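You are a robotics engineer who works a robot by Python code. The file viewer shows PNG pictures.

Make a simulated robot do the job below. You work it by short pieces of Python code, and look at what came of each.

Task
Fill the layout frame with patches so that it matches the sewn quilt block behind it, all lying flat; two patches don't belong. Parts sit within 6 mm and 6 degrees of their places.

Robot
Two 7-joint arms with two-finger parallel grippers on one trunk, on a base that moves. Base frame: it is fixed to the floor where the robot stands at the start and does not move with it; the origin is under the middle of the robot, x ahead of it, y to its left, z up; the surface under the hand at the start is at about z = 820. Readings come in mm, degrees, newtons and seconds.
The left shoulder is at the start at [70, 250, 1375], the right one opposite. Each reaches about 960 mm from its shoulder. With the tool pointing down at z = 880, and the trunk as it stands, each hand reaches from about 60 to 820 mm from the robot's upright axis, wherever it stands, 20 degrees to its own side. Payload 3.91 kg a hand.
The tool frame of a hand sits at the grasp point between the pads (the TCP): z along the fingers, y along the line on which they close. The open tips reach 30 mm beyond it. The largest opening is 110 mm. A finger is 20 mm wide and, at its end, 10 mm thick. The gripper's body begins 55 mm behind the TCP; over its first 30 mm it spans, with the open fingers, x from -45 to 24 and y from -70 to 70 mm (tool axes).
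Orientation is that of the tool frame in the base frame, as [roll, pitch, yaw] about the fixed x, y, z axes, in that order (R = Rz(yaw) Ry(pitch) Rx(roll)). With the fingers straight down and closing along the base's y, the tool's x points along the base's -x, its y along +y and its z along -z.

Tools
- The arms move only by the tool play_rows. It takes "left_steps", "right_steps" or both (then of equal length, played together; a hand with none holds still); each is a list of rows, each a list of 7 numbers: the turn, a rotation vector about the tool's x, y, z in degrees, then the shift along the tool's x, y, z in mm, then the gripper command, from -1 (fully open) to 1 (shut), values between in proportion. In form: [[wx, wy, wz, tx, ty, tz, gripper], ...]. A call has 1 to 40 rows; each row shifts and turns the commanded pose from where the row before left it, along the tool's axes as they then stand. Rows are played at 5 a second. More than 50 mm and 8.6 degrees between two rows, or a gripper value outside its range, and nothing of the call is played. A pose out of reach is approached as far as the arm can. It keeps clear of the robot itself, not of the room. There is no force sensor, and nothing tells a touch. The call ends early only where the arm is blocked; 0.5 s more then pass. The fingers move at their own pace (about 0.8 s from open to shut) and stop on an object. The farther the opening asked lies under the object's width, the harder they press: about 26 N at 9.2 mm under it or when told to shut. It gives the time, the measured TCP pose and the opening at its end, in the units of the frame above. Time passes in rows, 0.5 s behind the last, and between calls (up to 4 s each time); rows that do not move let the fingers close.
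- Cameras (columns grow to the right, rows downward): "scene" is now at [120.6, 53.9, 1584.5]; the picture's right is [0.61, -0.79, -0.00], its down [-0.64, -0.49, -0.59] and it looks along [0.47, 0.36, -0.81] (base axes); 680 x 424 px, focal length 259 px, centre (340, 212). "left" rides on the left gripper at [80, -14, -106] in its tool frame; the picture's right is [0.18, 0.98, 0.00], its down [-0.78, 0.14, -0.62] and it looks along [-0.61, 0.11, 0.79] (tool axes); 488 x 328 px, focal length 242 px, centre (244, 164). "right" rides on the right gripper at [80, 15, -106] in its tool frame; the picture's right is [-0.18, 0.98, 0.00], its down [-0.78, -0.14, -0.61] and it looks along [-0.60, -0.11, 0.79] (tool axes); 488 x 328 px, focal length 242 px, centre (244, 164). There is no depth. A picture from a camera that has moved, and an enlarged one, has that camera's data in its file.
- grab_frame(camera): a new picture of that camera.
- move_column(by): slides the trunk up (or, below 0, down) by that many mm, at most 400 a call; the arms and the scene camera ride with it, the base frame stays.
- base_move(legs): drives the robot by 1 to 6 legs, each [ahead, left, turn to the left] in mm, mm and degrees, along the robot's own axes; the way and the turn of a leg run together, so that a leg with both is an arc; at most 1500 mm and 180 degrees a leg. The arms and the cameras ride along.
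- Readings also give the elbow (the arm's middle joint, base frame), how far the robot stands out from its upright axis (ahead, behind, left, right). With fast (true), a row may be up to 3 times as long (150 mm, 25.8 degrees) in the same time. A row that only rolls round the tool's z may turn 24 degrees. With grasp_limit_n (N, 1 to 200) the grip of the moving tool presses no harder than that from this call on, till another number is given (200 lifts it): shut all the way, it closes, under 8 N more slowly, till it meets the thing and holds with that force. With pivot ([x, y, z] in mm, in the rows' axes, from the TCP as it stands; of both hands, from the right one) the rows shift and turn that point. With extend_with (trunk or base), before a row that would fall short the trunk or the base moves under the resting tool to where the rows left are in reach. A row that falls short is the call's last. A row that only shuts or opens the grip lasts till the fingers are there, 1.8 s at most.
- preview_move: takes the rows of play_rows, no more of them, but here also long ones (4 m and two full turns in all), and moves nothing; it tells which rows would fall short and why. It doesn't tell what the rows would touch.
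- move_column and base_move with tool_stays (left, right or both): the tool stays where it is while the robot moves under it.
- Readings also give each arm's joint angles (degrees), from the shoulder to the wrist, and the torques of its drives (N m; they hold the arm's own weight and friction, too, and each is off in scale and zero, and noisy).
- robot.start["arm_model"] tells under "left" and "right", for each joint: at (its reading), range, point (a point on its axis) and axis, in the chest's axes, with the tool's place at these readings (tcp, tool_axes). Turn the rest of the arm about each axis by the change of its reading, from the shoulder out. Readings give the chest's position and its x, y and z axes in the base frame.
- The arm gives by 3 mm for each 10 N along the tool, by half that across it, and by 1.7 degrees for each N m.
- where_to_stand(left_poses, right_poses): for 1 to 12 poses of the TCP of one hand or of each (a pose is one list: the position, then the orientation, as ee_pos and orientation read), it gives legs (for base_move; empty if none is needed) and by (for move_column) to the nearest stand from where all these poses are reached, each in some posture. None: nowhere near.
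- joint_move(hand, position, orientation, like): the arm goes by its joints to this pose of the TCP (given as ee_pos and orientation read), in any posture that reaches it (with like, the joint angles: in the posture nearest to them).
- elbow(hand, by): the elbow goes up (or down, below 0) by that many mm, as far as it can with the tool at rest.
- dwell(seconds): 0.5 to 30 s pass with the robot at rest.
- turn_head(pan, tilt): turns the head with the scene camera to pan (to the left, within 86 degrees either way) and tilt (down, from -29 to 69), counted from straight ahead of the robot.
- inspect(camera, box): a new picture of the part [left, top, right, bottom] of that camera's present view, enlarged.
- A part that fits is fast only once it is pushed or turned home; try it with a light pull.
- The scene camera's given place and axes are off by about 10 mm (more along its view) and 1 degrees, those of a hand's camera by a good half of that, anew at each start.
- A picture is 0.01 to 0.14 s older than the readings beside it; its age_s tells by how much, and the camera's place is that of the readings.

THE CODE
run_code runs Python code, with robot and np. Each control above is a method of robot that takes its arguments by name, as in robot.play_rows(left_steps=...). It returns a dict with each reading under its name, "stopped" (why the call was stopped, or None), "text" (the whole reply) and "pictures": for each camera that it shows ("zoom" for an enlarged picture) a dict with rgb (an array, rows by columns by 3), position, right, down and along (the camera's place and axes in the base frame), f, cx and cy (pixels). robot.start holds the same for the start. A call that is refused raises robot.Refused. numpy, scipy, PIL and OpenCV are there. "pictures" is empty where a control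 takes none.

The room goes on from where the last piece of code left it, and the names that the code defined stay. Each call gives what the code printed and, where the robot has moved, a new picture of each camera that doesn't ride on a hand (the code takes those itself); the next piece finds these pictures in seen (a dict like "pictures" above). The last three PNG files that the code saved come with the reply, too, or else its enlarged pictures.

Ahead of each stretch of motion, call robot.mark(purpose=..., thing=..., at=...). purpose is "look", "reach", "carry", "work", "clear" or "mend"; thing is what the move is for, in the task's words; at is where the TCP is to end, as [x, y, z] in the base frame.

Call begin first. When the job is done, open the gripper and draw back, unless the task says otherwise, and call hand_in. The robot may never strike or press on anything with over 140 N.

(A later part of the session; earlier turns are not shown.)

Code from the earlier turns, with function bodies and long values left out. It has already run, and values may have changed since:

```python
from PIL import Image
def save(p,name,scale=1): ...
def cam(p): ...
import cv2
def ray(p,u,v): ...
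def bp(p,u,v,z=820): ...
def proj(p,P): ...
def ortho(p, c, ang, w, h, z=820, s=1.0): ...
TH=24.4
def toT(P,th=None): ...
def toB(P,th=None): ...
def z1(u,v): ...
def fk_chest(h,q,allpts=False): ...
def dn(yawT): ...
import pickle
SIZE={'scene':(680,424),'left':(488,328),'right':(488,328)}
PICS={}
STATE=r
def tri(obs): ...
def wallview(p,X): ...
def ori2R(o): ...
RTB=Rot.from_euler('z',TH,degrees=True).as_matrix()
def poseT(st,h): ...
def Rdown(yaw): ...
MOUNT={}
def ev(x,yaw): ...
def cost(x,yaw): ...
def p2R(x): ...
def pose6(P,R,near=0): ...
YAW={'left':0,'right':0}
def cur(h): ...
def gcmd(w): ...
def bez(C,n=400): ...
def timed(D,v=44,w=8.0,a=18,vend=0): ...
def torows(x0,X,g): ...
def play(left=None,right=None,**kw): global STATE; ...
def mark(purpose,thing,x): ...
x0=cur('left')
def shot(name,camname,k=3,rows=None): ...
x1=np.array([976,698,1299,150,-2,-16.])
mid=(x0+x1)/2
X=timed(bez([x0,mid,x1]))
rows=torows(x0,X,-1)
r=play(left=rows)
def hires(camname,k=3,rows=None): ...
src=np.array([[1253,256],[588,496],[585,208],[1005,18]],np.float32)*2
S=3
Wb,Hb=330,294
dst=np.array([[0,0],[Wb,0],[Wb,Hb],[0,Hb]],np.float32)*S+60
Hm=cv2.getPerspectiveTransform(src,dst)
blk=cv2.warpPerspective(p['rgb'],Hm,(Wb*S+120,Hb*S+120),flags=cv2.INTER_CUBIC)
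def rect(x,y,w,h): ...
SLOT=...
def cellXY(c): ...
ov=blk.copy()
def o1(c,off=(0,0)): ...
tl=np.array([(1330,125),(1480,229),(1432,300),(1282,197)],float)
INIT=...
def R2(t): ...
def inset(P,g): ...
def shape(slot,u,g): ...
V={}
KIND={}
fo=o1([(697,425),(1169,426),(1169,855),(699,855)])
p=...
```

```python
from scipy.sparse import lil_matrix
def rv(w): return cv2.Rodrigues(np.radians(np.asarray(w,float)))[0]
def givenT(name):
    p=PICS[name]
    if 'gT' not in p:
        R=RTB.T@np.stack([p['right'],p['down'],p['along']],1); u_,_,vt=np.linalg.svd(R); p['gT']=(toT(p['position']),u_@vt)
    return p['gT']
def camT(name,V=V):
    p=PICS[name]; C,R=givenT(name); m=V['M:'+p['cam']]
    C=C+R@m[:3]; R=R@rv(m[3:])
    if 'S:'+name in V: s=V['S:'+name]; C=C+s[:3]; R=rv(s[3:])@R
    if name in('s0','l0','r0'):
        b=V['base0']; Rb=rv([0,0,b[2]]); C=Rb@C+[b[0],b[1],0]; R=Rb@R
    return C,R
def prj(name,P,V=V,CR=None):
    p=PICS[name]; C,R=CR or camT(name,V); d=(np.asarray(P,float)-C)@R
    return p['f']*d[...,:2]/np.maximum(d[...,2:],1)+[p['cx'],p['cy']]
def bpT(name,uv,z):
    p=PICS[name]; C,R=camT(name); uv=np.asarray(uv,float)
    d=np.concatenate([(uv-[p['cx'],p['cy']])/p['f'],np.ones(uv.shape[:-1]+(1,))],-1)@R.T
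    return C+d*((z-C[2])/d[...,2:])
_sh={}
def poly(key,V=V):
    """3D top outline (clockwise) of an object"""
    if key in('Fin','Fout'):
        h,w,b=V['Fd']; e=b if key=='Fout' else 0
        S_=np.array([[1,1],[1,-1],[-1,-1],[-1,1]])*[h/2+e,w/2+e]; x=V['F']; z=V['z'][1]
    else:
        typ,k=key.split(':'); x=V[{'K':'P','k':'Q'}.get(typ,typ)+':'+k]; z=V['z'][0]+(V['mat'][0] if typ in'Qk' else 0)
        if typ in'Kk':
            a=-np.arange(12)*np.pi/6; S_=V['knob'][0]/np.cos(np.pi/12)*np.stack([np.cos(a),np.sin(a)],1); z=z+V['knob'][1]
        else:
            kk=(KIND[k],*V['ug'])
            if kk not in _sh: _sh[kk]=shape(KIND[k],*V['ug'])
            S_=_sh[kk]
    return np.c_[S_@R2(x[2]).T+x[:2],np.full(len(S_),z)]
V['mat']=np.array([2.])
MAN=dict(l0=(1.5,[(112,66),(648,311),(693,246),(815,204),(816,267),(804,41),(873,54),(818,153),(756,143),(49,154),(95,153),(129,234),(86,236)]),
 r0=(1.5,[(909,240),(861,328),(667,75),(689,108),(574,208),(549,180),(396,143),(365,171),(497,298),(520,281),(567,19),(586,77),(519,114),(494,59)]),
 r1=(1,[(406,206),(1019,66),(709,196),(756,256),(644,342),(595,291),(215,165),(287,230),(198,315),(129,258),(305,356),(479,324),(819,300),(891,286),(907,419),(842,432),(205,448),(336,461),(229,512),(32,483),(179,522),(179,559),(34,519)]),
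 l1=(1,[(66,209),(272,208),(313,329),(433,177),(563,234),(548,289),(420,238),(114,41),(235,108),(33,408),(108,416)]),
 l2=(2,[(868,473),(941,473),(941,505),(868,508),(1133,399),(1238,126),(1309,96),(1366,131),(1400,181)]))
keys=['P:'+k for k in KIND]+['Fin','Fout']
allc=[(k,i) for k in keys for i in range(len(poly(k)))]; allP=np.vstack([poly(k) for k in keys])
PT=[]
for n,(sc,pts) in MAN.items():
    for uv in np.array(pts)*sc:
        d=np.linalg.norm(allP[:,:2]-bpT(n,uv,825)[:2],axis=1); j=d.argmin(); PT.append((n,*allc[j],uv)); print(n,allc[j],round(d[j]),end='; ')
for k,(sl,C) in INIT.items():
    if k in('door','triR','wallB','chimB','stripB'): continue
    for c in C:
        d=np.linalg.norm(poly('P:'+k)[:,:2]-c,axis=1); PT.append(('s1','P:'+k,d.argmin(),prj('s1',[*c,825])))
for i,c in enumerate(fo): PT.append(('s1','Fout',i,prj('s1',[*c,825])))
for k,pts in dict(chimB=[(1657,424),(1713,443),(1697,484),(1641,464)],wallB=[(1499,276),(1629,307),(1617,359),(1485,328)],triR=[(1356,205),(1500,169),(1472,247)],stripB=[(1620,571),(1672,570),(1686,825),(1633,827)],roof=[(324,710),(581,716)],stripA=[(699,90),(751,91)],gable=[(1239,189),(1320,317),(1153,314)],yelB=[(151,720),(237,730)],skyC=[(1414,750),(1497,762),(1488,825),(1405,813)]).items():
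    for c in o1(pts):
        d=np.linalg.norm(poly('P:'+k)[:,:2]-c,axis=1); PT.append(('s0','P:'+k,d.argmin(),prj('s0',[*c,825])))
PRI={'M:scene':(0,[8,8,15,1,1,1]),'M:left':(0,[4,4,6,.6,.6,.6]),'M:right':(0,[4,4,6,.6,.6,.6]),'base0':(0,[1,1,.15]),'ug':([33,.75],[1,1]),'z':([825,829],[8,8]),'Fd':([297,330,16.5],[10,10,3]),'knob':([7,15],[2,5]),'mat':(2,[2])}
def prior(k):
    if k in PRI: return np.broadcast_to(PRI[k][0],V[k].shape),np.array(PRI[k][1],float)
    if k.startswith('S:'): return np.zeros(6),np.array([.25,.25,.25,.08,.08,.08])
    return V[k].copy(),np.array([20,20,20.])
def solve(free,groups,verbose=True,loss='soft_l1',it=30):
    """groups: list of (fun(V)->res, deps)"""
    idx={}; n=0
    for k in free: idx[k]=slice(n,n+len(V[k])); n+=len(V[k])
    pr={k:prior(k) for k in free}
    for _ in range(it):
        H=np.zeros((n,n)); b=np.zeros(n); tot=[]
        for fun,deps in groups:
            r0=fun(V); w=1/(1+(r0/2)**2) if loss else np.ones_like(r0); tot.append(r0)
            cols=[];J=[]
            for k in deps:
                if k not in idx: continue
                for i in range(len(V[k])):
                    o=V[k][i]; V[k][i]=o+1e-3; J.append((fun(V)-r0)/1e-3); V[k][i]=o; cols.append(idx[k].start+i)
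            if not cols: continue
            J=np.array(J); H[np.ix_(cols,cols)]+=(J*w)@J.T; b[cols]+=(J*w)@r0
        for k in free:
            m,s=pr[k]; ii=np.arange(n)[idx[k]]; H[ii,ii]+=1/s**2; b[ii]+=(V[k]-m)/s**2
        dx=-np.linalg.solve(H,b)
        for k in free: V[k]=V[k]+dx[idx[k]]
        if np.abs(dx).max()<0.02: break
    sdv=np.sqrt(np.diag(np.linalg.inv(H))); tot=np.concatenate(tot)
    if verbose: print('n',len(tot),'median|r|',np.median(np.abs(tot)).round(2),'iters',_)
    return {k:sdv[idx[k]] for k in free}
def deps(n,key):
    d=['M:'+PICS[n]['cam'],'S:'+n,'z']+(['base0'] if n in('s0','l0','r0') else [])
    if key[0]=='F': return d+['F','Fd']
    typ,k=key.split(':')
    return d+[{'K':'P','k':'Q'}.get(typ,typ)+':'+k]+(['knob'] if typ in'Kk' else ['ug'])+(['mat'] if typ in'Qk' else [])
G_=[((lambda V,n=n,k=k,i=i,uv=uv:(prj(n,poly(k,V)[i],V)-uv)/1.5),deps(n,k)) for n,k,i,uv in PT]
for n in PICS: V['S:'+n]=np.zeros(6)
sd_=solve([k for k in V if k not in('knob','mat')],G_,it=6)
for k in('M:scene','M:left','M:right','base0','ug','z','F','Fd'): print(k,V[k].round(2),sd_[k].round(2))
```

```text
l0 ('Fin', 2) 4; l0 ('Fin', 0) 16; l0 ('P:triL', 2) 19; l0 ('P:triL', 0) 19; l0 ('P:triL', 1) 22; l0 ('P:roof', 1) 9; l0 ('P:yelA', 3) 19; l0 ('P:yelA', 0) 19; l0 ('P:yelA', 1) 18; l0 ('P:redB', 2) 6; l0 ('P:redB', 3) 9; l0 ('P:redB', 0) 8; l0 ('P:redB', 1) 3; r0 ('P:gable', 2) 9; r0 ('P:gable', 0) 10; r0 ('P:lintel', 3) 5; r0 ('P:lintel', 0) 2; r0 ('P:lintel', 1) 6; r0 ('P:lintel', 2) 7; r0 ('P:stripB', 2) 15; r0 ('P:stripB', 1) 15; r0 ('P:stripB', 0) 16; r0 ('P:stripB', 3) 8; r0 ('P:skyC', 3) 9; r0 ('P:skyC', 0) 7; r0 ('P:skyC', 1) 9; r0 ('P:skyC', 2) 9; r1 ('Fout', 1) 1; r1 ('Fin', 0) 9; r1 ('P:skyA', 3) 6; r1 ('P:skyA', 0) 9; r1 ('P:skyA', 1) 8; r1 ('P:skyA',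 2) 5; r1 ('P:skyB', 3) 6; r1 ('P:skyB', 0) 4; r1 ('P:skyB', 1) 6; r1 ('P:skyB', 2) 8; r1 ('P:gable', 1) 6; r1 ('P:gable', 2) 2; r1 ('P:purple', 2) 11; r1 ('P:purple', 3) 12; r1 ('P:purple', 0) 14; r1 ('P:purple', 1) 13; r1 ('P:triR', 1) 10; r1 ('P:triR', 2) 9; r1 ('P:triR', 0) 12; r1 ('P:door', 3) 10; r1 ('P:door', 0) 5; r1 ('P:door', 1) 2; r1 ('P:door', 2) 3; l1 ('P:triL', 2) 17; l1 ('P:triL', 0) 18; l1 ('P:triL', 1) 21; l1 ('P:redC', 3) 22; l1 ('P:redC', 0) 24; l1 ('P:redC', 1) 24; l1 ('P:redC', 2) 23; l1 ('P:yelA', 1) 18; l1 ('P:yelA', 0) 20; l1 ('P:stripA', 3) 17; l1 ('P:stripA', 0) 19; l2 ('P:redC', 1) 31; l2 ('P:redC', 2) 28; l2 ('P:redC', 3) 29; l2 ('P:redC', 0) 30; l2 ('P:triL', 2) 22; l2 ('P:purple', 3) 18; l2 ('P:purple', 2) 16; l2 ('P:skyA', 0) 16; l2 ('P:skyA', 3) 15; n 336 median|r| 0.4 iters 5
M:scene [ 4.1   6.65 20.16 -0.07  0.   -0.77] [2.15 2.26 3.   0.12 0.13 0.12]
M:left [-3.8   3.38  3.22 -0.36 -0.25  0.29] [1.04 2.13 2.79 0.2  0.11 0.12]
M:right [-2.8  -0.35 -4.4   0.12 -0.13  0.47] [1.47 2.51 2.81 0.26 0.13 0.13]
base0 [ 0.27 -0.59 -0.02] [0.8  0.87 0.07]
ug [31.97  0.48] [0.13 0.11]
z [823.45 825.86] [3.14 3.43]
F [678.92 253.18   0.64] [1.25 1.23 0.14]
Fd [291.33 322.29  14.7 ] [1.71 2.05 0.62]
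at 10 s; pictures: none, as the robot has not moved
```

```python
from scipy.ndimage import gaussian_filter1d
def hull_mask(shape_,pts,m):
    cv2.fillConvexPoly(m,cv2.convexHull(np.round(pts).astype(np.int32)),1)
def toolT(name):
    """TCP pose that goes with a hand picture"""
    p=PICS[name]; C,R=givenT(name); t,Rc=MOUNT[p['cam']]; Rt=R@Rc.T
    return C-Rt@t,Rt
def handmask(name):
    p=PICS[name]
    if 'mask' in p: return p['mask']
    H,W=p['rgb'].shape[:2]; m=np.zeros((H,W),np.uint8); k=p['k']
    if p['cam']=='scene':
        for pg in p.get('occ',[]): cv2.fillPoly(m,[np.round(np.array(pg)*k).astype(np.int32)],1)
    else:
        h=p['cam']; w=p['state'][h+'_grip_width']/2; P,R=toolT(name)
        for s in(-1,1):
            for (za,zb,th) in((31,-3,12),(2,-60,22)):
                pts=np.array([[x,s*y,zz] for x in(-12,12) for y in(w-1.5,w+th) for zz in(za,zb)])
                hull_mask(None,prj(name,P+pts@R.T),m)
        body=[(0,630),(130,540),(190,475),(290,490),(1330,622),(1464,780),(1464,984),(0,984)] if h=='left' else [(0,780),(180,770),(250,640),(1270,512),(1335,570),(1464,700),(1464,984),(0,984)]
        cv2.fillPoly(m,[np.round(np.array(body)*k/3).astype(np.int32)],1)
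    p['mask']=m; return m
PICS['s0']['occ']=[[(0,150),(130,130),(225,85),(255,72),(285,140),(288,185),(270,180),(210,152),(120,190),(165,205),(195,196),(215,208),(480,424),(0,424)],[(425,190),(440,145),(480,125),(490,80),(680,80),(680,424),(600,330),(520,190),(488,220),(478,185),(450,170),(438,192)]]
for n in('s1','s2'): PICS[n]['occ']=[[(270,35),(330,40),(520,170),(680,290),(680,424),(0,424),(0,358),(562,362),(470,232),(400,172),(345,135),(345,172),(270,172)]]
def edges(name,key,win=2.0,step=5.0,extra=None,frac=0.45,minc=2.0,Pg=None):
    p=PICS[name]; img=p['rgb']; H,W=img.shape[:2]; CR=camT(name); m=handmask(name)
    Pg=poly(key) if Pg is None else Pg; out=[]
    q=prj(name,Pg,CR=CR)
    if ((Pg-CR[0])@CR[1])[:,2].min()<30 or q[:,0].max()<0 or q[:,0].min()>W or q[:,1].max()<0 or q[:,1].min()>H: return out
    knob=key[0] in'Kk'
    for i in range(len(Pg)):
        a,b=Pg[i],Pg[(i+1)%len(Pg)]; L=np.linalg.norm(b-a); e=(b-a)/L; nrm=np.array([-e[1],e[0],0]) # outward for clockwise
        if key=='Fin': nrm=-nrm
        mg=3.5 if len(Pg)==4 else 7
        ts=[.5] if knob else np.linspace(mg+1.5,L-mg-1.5,int(min(14,max(3,(L-8)//step))))/L
        for t in ts:
            c=a+(b-a)*t; q0,qt,qn=prj(name,[c,c+e,c+nrm],CR=CR)
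            tv=qt-q0; st=np.linalg.norm(tv); tv/=st; nv=np.array([-tv[1],tv[0]]); sn=(qn-q0)@nv
            if sn<0: nv=-nv; sn=-sn
            r=max(win*sn,2.5); sig=max(0.8,0.15*sn); ss=np.arange(-r-3*sig,r+3*sig+.01,0.5); hw=(0.6 if knob else 2.0)*st
            tt=np.linspace(-hw,hw,max(3,int(hw*2)))
            g=q0+ss[:,None,None]*nv+tt[None,:,None]*tv
            if g[...,0].min()<1 or g[...,1].min()<1 or g[...,0].max()>W-2 or g[...,1].max()>H-2: continue
            gi=g.astype(int)
            if m[gi[...,1],gi[...,0]].any() or (extra is not None and extra[gi[...,1],gi[...,0]].any()): continue
            g=(g-.5).astype(np.float32); pr=cv2.remap(img,g[...,0],g[...,1],cv2.INTER_LINEAR).astype(float).mean(1)
            d=gaussian_filter1d(pr,sig*2,axis=0,order=1,mode='nearest')*2
            lum=d.mean(1,keepdims=True); mag=np.sqrt(((d-lum)**2).sum(1)*2.0+lum[:,0]**2*1.5)
            ok=np.abs(ss)<=r; pk=[j for j in range(1,len(ss)-1) if ok[j] and mag[j]>=mag[j-1] and mag[j]>mag[j+1]]
            if not pk: continue
            mx=max(mag[j] for j in pk)
            if mx*sig<minc: continue
            j=[j for j in pk if mag[j]>=frac*mx][0]
            den=mag[j-1]-2*mag[j]+mag[j+1]; s=ss[j]+0.25*(mag[j-1]-mag[j+1])/den
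            out.append((i,t,*(q0+s*nv),*nv,sn))
    return np.array(out)
def egroup(name,key,E,sig=None):
    i=E[:,0].astype(int); t=E[:,1:2]; uv=E[:,2:4]; nv=E[:,4:6]; s=np.sqrt(0.6**2+(0.2*E[:,6])**2)*(1.5 if PICS[name]['cam']=='scene' else 1)
    def fun(V):
        Pg=poly(key,V); c=Pg[i]*(1-t)+np.roll(Pg,-1,0)[i]*t
        return ((prj(name,c,V)-uv)*nv).sum(1)/s
    return fun,deps(name,key)
def overlay(name,keys,fn,box=None,scale=1,E=None):
    p=PICS[name]; im=p['rgb'].copy(); H,W=im.shape[:2]; box=box or [0,0,W,H]
    box=[int(max(0,box[0])),int(max(0,box[1])),int(min(W,box[2])),int(min(H,box[3]))]
    im=cv2.resize(im[box[1]:box[3],box[0]:box[2]],None,fx=scale,fy=scale,interpolation=cv2.INTER_CUBIC if scale>=1 else cv2.INTER_AREA)
    f=lambda q:np.round(((q-box[:2])*scale-.5)*16).astype(np.int32)
    C,R=camT(name)
    for k in keys:
        Pg=poly(k) if isinstance(k,str) else k
        if ((Pg-C)@R)[:,2].min()<20: continue
        cv2.polylines(im,[f(prj(name,Pg))],True,(0,255,255) if isinstance(k,str) else (255,0,255),1,cv2.LINE_AA,4)
    for e in (E or []):
        for q in e: cv2.circle(im,tuple(map(int,f(q[2:4]))),24,(255,255,255),-1,cv2.LINE_AA,4)
    if fn: Image.fromarray(im).save(fn)
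    return im
PT=[x for x in PT if not(x[0]=='l0' and x[1]=='P:roof') and not(x[0]=='r1' and x[1]=='Fin')]
G_=[((lambda V,n=n,k=k,i=i,uv=uv:(prj(n,poly(k,V)[i],V)-uv)/1.5),deps(n,k)) for n,k,i,uv in PT]
solve([k for k in V if k not in('knob','mat')],G_,it=4)
OBS={}
for win in(2.0,1.2):
    OBS={}
    for n in PICS:
        for k in keys:
            if n=='l2' and k not in('P:redC','P:purple','P:skyA','P:skyB','P:redB','P:wallA'): continue
            E=edges(n,k,win)
            if len(E)>=4: OBS[n,k]=E
    sd_=solve([k for k in V if k not in('knob','mat')],[egroup(n,k,E) for (n,k),E in OBS.items()],it=5)
    for k in('M:scene','M:left','M:right','base0','ug','z','F','Fd'): print(k,V[k].round(2),sd_[k].round(2))
for n in PICS: print(n,V['S:'+n].round(2))
overlay('r1',keys+['K:'+k for k in KIND],'a.png',[0,0,1100,600],1.6,[E for (n,k),E in OBS.items() if n=='r1'])
overlay('l1',keys+['K:'+k for k in KIND],'b.png',[0,0,700,450],2,[E for (n,k),E in OBS.items() if n=='l1'])
overlay('s1',keys+['K:'+k for k in KIND],'c.png',[1250,850,2650,1750],1.3)
```

```text
n 332 median|r| 0.4 iters 2
n 3394 median|r| 0.14 iters 4
M:scene [ 4.6   5.05 20.7  -0.24  0.   -0.69] [0.85 1.62 2.54 0.05 0.07 0.08]
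M:left [-4.03  3.03  4.03 -0.29 -0.24  0.44] [0.4  1.58 2.51 0.07 0.06 0.08]
M:right [-1.33  0.01 -3.38  0.39 -0.3   0.49] [0.69 1.69 2.44 0.07 0.07 0.08]
base0 [ 0.37 -0.22  0.01] [0.56 0.55 0.05]
ug [31.89  0.3 ] [0.04 0.02]
z [823.52 827.41] [2.95 2.95]
F [677.52 253.72   0.73] [0.71 0.66 0.08]
Fd [288.34 320.48  15.55] [0.38 0.4  0.06]
n 3497 median|r| 0.14 iters 2
M:scene [ 4.4   4.79 20.28 -0.26  0.02 -0.66] [0.85 1.62 2.53 0.05 0.07 0.08]
M:left [-4.44  3.85  4.19 -0.19 -0.19  0.47] [0.39 1.58 2.51 0.07 0.06 0.08]
M:right [-1.31  0.19 -3.5   0.4  -0.33  0.5 ] [0.68 1.69 2.44 0.07 0.07 0.08]
base0 [-0.03 -0.18  0.01] [0.55 0.55 0.05]
ug [31.9  0.3] [0.04 0.02]
z [823.52 827.19] [2.95 2.95]
F [677.38 253.72   0.7 ] [0.71 0.66 0.08]
Fd [288.44 320.69  15.57] [0.37 0.4  0.05]
s0 [-0.02  0.03  0.04  0.01 -0.01 -0.  ]
l0 [ 0.04 -0.19  0.   -0.02 -0.04  0.04]
r0 [-0.02  0.15  0.02 -0.04  0.06  0.04]
s1 [-0.06 -0.04  0.01 -0.01  0.01  0.02]
l1 [-0.11  0.16  0.11  0.04  0.04  0.01]
r1 [ 0.07 -0.13 -0.01  0.07 -0.03 -0.05]
l2 [ 0.03  0.02 -0.11  0.04 -0.02 -0.05]
s2 [ 0.07  0.   -0.06 -0.01  0.   -0.01]
at 10 s; pictures: a.png, b.png, c.png
```

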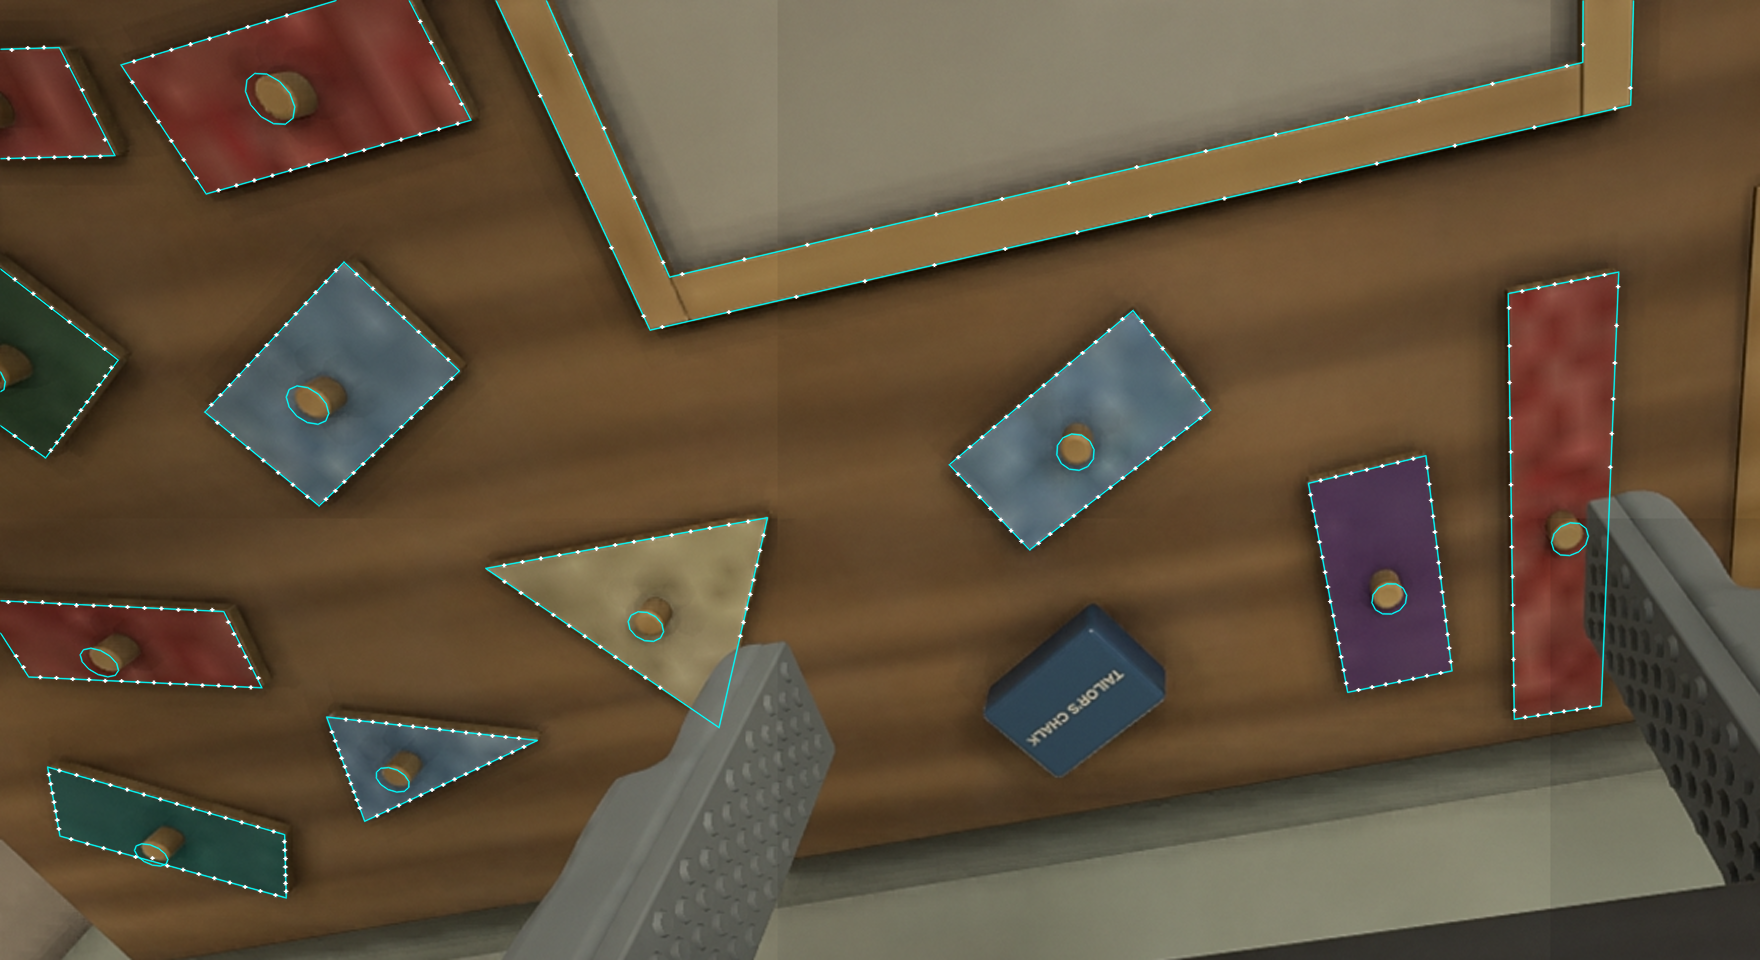

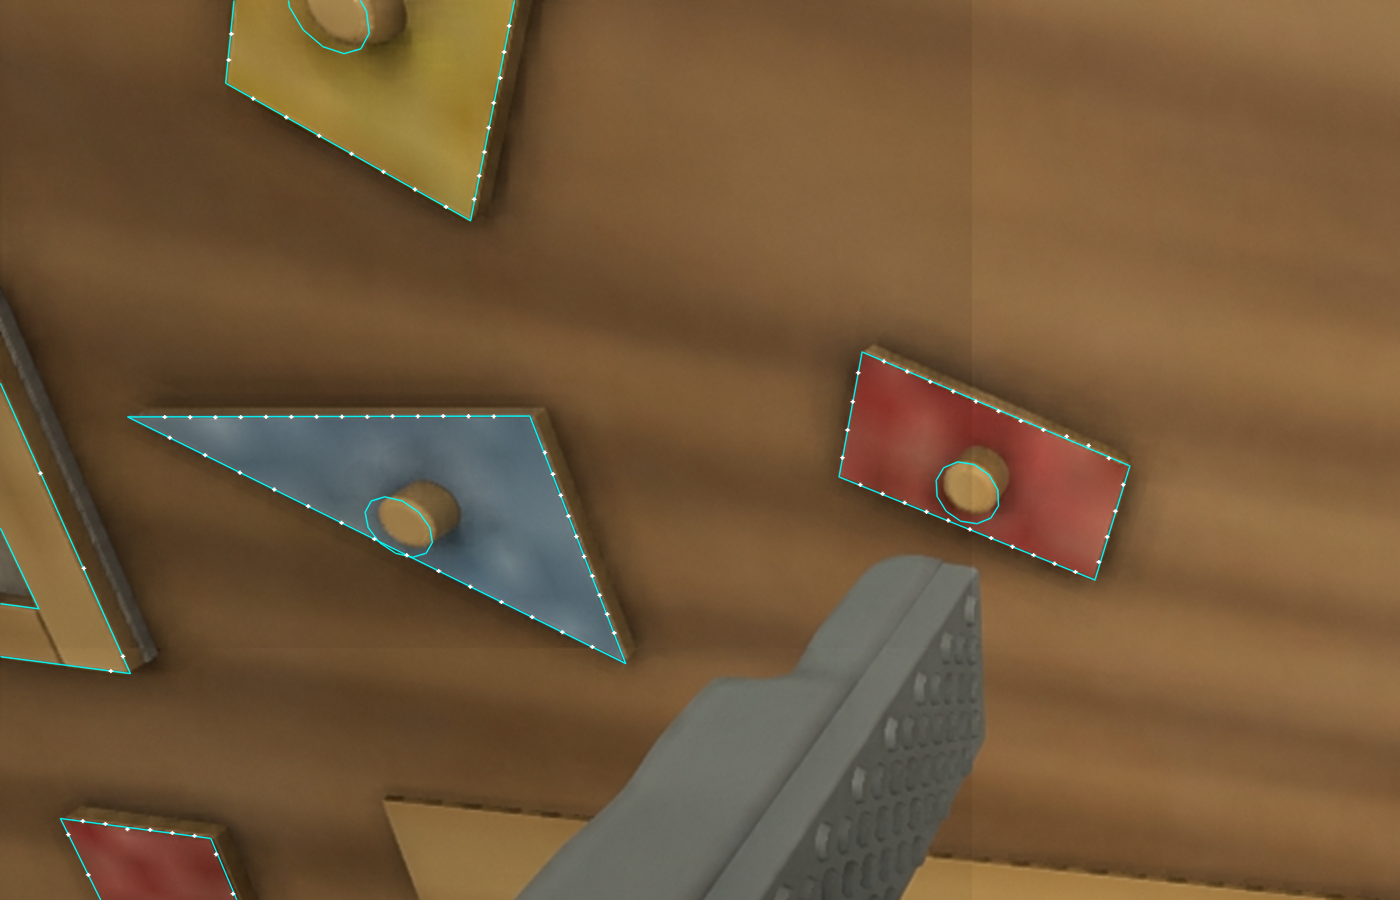

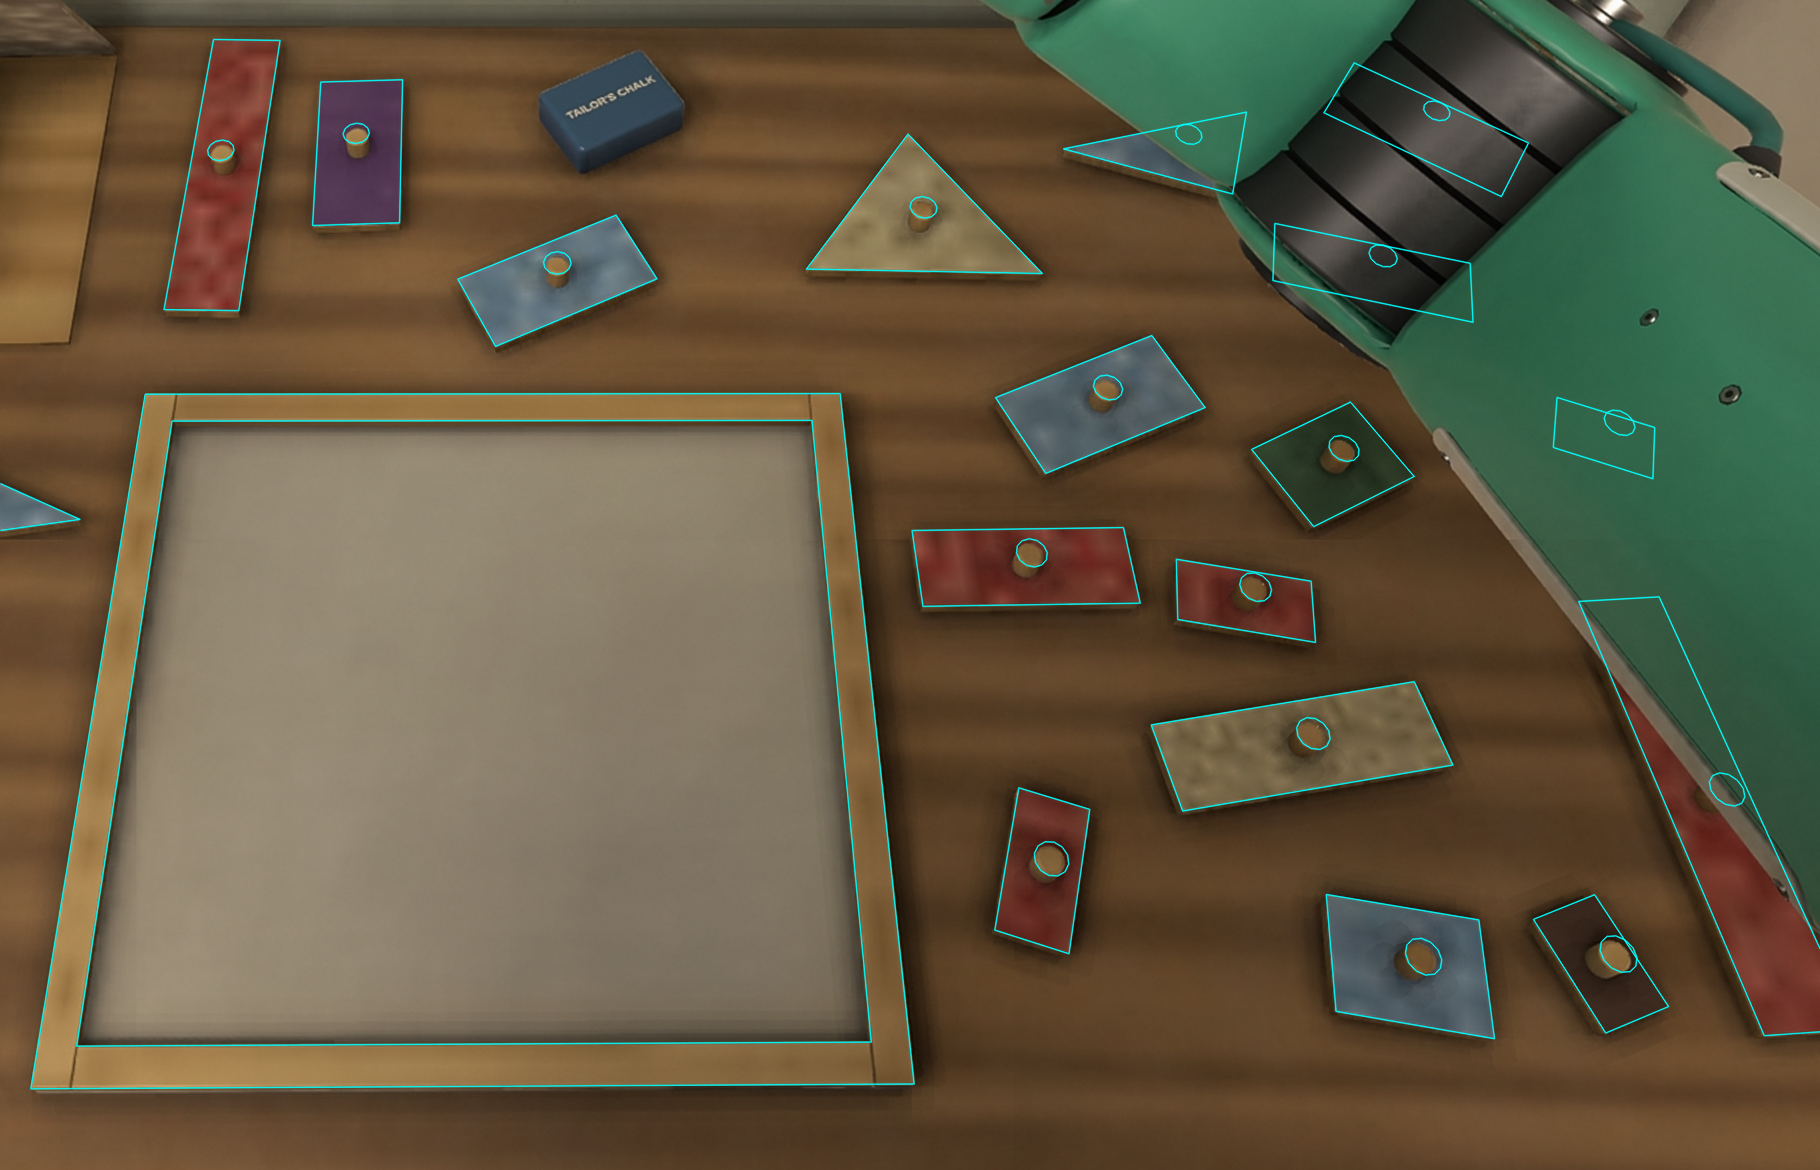

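```python
V['knob']=np.array([6.3,12.5])
for win in (1.5,1.0):
    KO={}
    for n in PICS:
        for k in KIND:
            if (n,'P:'+k) in OBS and n!='l2':
                E=edges(n,'K:'+k,win,frac=0.8)
                if len(E)>=4: KO[n,'K:'+k]=E
    solve(['knob'],[egroup(n,k,E) for (n,k),E in KO.items()]); print(V['knob'])
shot('r2','right',6)
V['S:r2']=np.zeros(6)
def tipview(n,s):
    p=PICS[n]; h=p['cam']; P,R=toolT(n); w=p['state'][h+'_grip_width']/2
    c=prj(n,P+R@[0,s*w,22]); box=[c[0]-190,c[1]-150,c[0]+190,c[1]+190]
    pad=P+np.array([[10,s*w,30],[-10,s*w,30],[-10,s*w,0],[10,s*w,0]])@R.T
    print(n,s,np.array(box).astype(int),prj(n,pad).round().tolist())
    im=overlay(n,[pad],None,box,2); return np.clip(im*1.5,0,255).astype(np.uint8)[:676,:756]
Image.fromarray(np.hstack([tipview('l2',-1),tipview('l2',1)])).save('a.png')
Image.fromarray(np.hstack([tipview('r2',-1),tipview('r2',1)])).save('b.png')
```

```text
n 900 median|r| 0.21 iters 2
[ 6.01731374 11.67380307]
n 900 median|r| 0.2 iters 0
[ 6.03382962 11.65996961]
l2 -1 [ 768  569 1148  909] [[976.0, 589.0], [983.0, 767.0], [897.0, 934.0], [880.0, 738.0]]
l2 1 [1833  725 2213 1065] [[2038.0, 756.0], [1967.0, 908.0], [2051.0, 1085.0], [2144.0, 921.0]]
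r2 -1 [ 803  786 1183 1126] [[977.0, 822.0], [1043.0, 964.0], [976.0, 1138.0], [893.0, 987.0]]
r2 1 [1822  619 2202  959] [[1992.0, 647.0], [1987.0, 813.0], [2078.0, 977.0], [2093.0, 794.0]]
at 10 s; pictures: a.png, b.png
```

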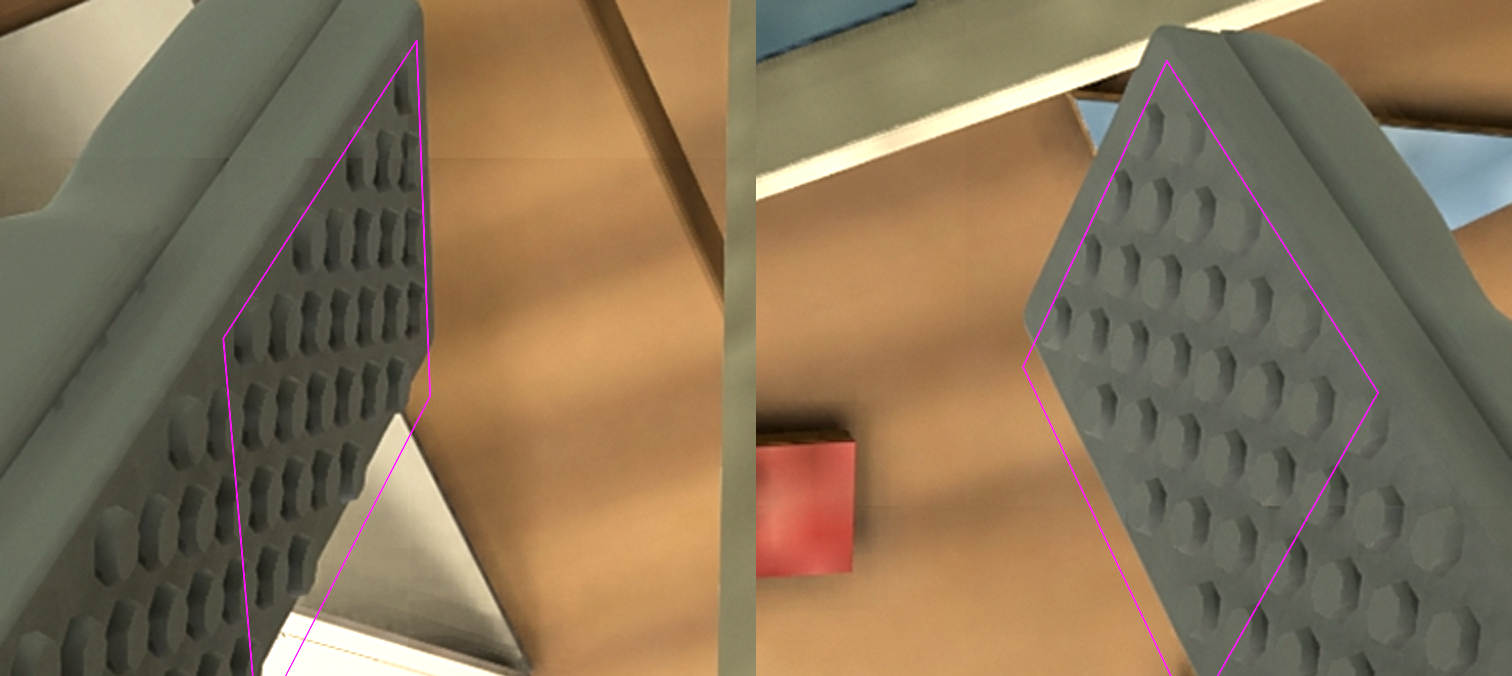

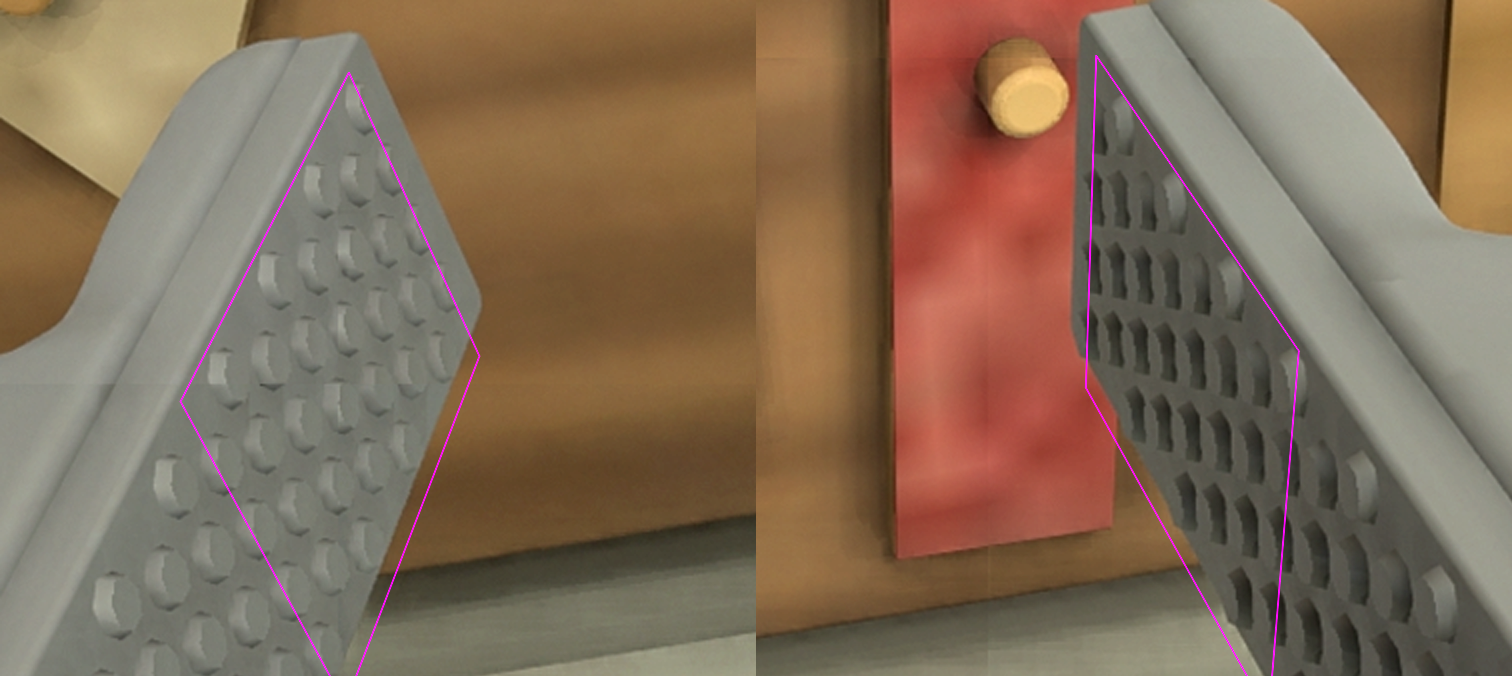

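```python
for h,sg in(('left',-1),('right',1)):
    ph=np.radians(10.26)*sg; tl_=np.radians(37.88); Rz=rv([0,0,np.degrees(ph)])
    Rc=Rz@np.array([[0,-np.cos(tl_),-np.sin(tl_)],[1,0,0],[0,-np.sin(tl_),np.cos(tl_)]])
    print(np.abs(Rc-MOUNT[h][1]).max()); MOUNT[h]=(np.array([80.1,14.5*sg,-106.]),Rc)
TIP=[('l2',-1,10,(768.5+421/2,569.5-3/2)),('l2',-1,-10,(768.5+436/2,569.5+338/2)),('l2',1,10,(1833.5+402/2,725.5+23/2)),('l2',1,-10,(1833.5+266/2,725.5+317/2)),
 ('r2',-1,10,(803.5+358/2,786.5+30/2)),('r2',-1,-10,(803.5+484/2,786.5+305/2)),('r2',1,10,(1822.5+325/2,619.5+15/2)),('r2',1,-10,(1822.5+314/2,619.5+335/2))]
V['pad']=np.array([10.,.3]); PRI['pad']=([10,.3],[.4,.4])
def tipfun(n,s,x,uv):
    p=PICS[n]; h=p['cam']
    def fun(V):
        t,Rc=MOUNT[h]; m=V['M:'+h]; C=t+Rc@m[:3]; R=Rc@rv(m[3:])
        d=(np.array([np.sign(x)*V['pad'][0],s*(55+V['pad'][1]),30])-C)@R
        return (p['f']*d[:2]/d[2]+[p['cx'],p['cy']]-np.array(uv)+.5)/2.0
    return fun,['M:'+h,'pad']
TG=[tipfun(*t) for t in TIP]
for k in keys:
    E=edges('r2',k,1.2)
    if len(E)>=4: OBS['r2',k]=E
PRI['M:scene']=(0,[8,8,20,1,1,1])
def fullsolve(it=5):
    sd_=solve([k for k in V if k not in('knob',)],[egroup(n,k,E) for (n,k),E in OBS.items()]+TG,it=it)
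    for k in('M:scene','M:left','M:right','base0','ug','z','F','Fd','pad','mat'): print(k,V[k].round(2),sd_[k].round(2))
    return sd_
sd_=fullsolve()
print([f(V).round(1).tolist() for f,_ in TG])
for n in PICS: print(n,V['S:'+n].round(2))
for k in KIND: print(k,V['P:'+k].round(1),sd_['P:'+k].round(2))
# thickness of patches, frame and its mat
def side(name,key,dzs,box,scale):
    Pg=poly(key); return overlay(name,[Pg-[0,0,d] for d in dzs],None,box,scale)
Image.fromarray(side('r2','P:wallB',[4],[0,720,380,900],4)).save('a.png')
Image.fromarray(side('l1','Fout',[0,6,9],[0,140,130,350],5)).save('b.png')
c=prj('s0',poly('Fin')[1]); Image.fromarray(side('s0','Fin',[6],[c[0]-80,c[1]-40,c[0]+40,c[1]+50],10)).save('c.png')
```

```text
0.0010672870276251523
0.0006658792438155592
n 3927 median|r| 0.15 iters 3
M:scene [ 4.63  1.77 17.37 -0.26 -0.   -0.69] [0.52 0.43 0.83 0.05 0.05 0.06]
M:left [-4.66  6.87  0.94 -0.15 -0.17  0.42] [0.18 0.22 0.78 0.06 0.05 0.05]
M:right [-1.14  3.4  -6.65  0.41 -0.28  0.5 ] [0.19 0.22 0.8  0.05 0.05 0.05]
base0 [ 0.36 -0.16  0.03] [0.38 0.5  0.04]
ug [31.87  0.3 ] [0.03 0.02]
z [828.27 831.97] [0.79 0.79]
F [677.83 253.83   0.75] [0.41 0.29 0.05]
Fd [288.12 320.35  15.61] [0.21 0.23 0.04]
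pad [9.73 0.65] [0.1  0.27]
mat [2.] [2.]
[[0.8, -0.2], [-0.1, 0.4], [-0.2, -0.2], [-0.5, 0.2], [0.0, 0.2], [-0.5, -0.1], [0.0, 0.2], [0.5, 0.1]]
s0 [ 0.01 -0.03  0.03  0.01 -0.01 -0.02]
l0 [ 0.03 -0.18  0.05 -0.02 -0.07  0.02]
r0 [-0.02  0.19 -0.08 -0.05  0.08  0.04]
s1 [-0.06 -0.01  0.02 -0.    0.01  0.03]
l1 [-0.14  0.15  0.11  0.03  0.04  0.  ]
r1 [-0.02 -0.16 -0.01  0.04 -0.   -0.03]
l2 [ 0.09  0.02 -0.06  0.02 -0.07 -0.02]
s2 [ 0.06  0.03 -0.05 -0.    0.01 -0.  ]
r2 [ 0.05 -0.03 -0.01  0.04 -0.   -0.02]
stripA [984.  410.9  89.8] [0.44 0.27 0.06]
purple [997.  337.6   3. ] [0.44 0.29 0.08]
skyA [910.9 224.7  27.3] [0.44 0.3  0.09]
gable [950.1  27.9  -0.6] [0.53 0.4  0.09]
skyB [838.2 -52.7  24. ] [0.54 0.43 0.08]
green [ 804.8 -162.8  -63.7] [0.6  0.5  0.15]
wallA [747.3  -1.3 -88.5] [0.51 0.4  0.08]
redA [ 731.  -103.2   80.2] [0.56 0.46 0.17]
lintel [ 661.5 -113.4    9.8] [0.56 0.47 0.09]
redB [606.1  10.8 -17.1] [0.51 0.42 0.18]
skyC [ 568.1 -136.3   -9. ] [0.58 0.5  0.17]
chimA [ 569.9 -217.1   19.4] [0.63 0.54 0.32]
stripB [ 638.4 -287.9  -86. ] [0.67 0.58 0.08]
chimB [ 820.9 -303.8   68.8] [0.71 0.61 0.61]
wallB [ 921.2 -212.7   75.6] [0.65 0.56 0.11]
triR [1002.9 -125.7 -109.1] [0.62 0.52 0.11]
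door [1022.  -269.5   54.9] [0.71 0.65 0.14]
triL [777.1 518.8  99.6] [0.4  0.23 0.11]
redC [746.8 651.   75.3] [0.42 0.24 0.15]
yelA [671.7 533.7 -23.2] [0.39 0.25 0.15]
yelB [576.5 804.1  82.2] [0.49 0.38 0.24]
roof [565.  577.8  -0.7] [0.41 0.31 0.06]
at 10 s; pictures: a.png, b.png, c.png
```

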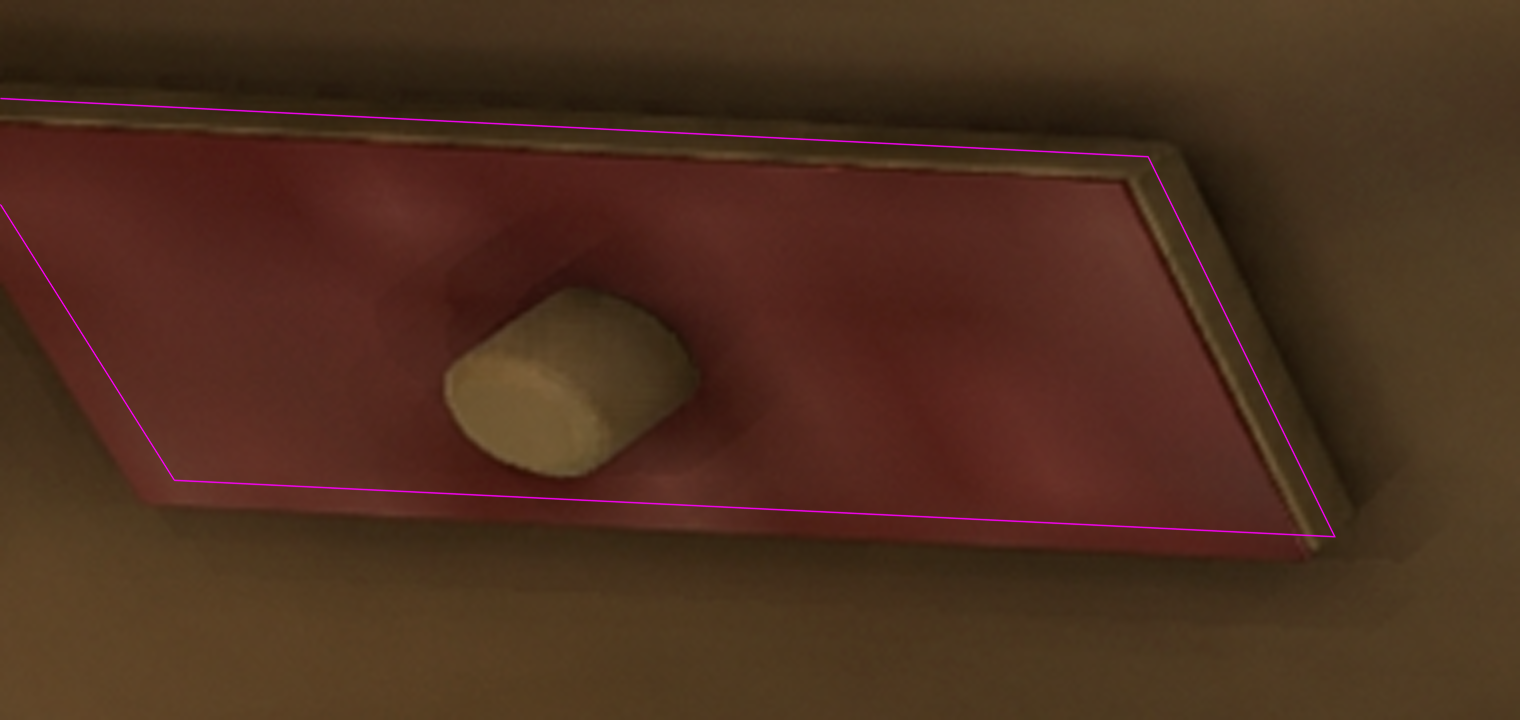

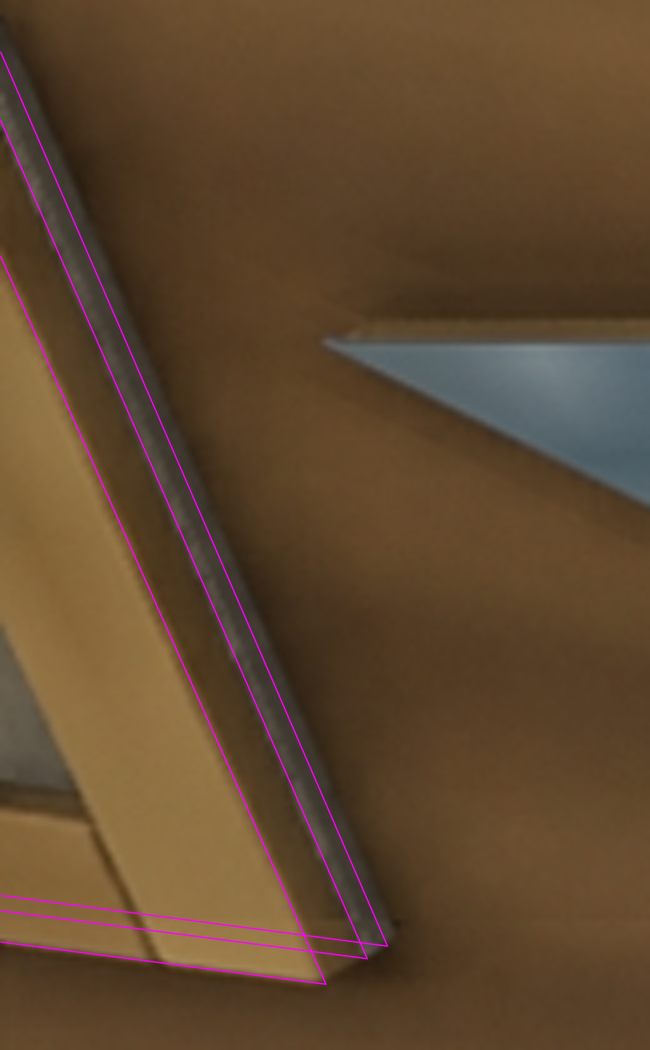

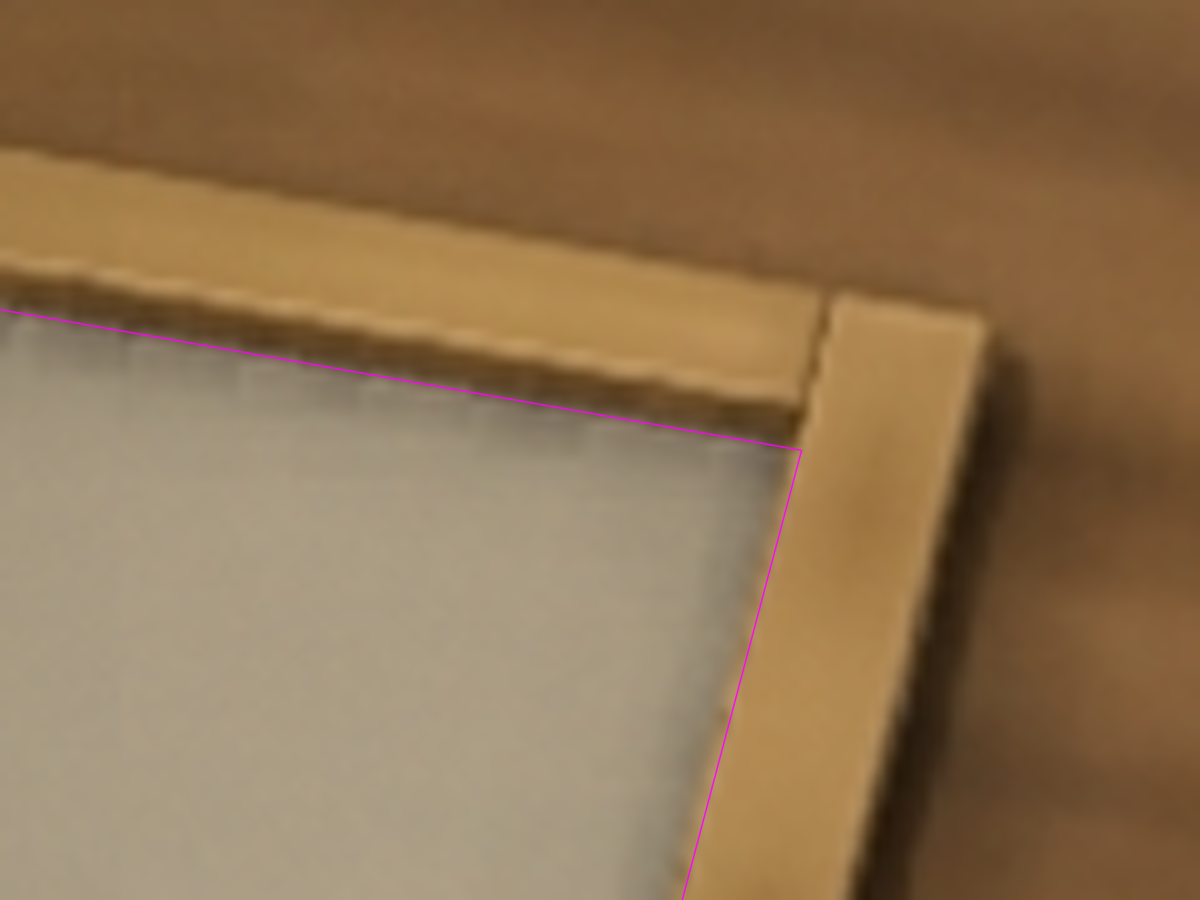

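```python
V['mat']=np.array([4.0]); PRI['mat']=(4,[.3])
def triT(obs):
    A=np.zeros((3,3)); b=np.zeros(3)
    for n,uv in obs:
        C,_=camT(n); d=bpT(n,uv,0)-C; d/=np.linalg.norm(d); M=np.eye(3)-np.outer(d,d); A+=M; b+=M@C
    return np.linalg.solve(A,b)
print('easel top right',triT([('s1',(1185,757)),('l2',(2630,534))]).round(),'top left',triT([('s1',(498,767)),('l2',(1128,1068))]).round())
print('bottom right',bpT('s1',(1338,893),824).round(),'base front right',bpT('s1',(1303,1113),824).round())
print('table back',bpT('r1',(90,602),822).round(),bpT('r1',(1000,455),822).round(),bpT('l2',(992,372),822).round())
print('chalk',bpT('r1',(683,390),845).round(),bpT('r1',(662,487),845).round(), triT([('s1',(1250+641/1.3,850+52/1.3)),('r1',(662,487))]).round())
def rest(h):
    p=robot.grab_frame(camera=h)['pictures'][h]
    R=RTB.T@np.stack([p['right'],p['down'],p['along']],1); u_,_,vt=np.linalg.svd(R); R=u_@vt
    t,Rc=MOUNT[h]; Rt=R@Rc.T
    return pose6(toT(p['position'])-Rt@t,Rt,near=YAW[h])
print(rest('left').round(2),rest('right').round(2),cur('right').round(2))
def wallview(n,X):
    Y,Z=np.meshgrid(np.linspace(500,380,120),np.linspace(1350,780,570))
    q=prj(n,np.stack([np.full_like(Y,X),Y,Z],-1)).astype(np.float32)
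    return cv2.remap(PICS[n]['rgb'],q[...,0]-.5,q[...,1]-.5,cv2.INTER_LINEAR)
Image.fromarray(np.hstack([np.hstack([wallview('s0',X),wallview('s1',X),np.zeros((570,10,3),np.uint8)]) for X in(1080,1095,1110,1125,1140)])).save('w.png')
P,R=toolT('r2')
def boxw(x0,x1,y0,y1,z0,z1): return [P+np.array([[x0,y0,z],[x1,y0,z],[x1,y1,z],[x0,y1,z]])@R.T for z in(z0,z1)]
a=np.linspace(0,6.28,24)
overlay('s2',boxw(-45,24,-70,70,-55,-85)+[P+np.c_[0*a,45*np.cos(a),-190+45*np.sin(a)]@R.T],'a.png',[1300,150,2200,900],1.4)
```

```text
easel top right [ 913.  480. 1102.] top left [ 900.  828. 1102.]
bottom right [1069.  488.  824.] base front right [871. 479. 824.]
table back [1104. -358.  822.] [1097.  432.  822.] [1093.  884.  822.]
chalk [984. 214. 845.] [1061.  180.  845.] [1065.  178.  838.]
[ 973.29  694.25 1298.07  149.96   -1.97  -15.82] [ 834.34  279.59 1160.31   -0.23   -0.21    0.03] [ 834.12  279.15 1160.3    -0.3    -0.1     0.2 ]
at 10 s; pictures: w.png, a.png
```

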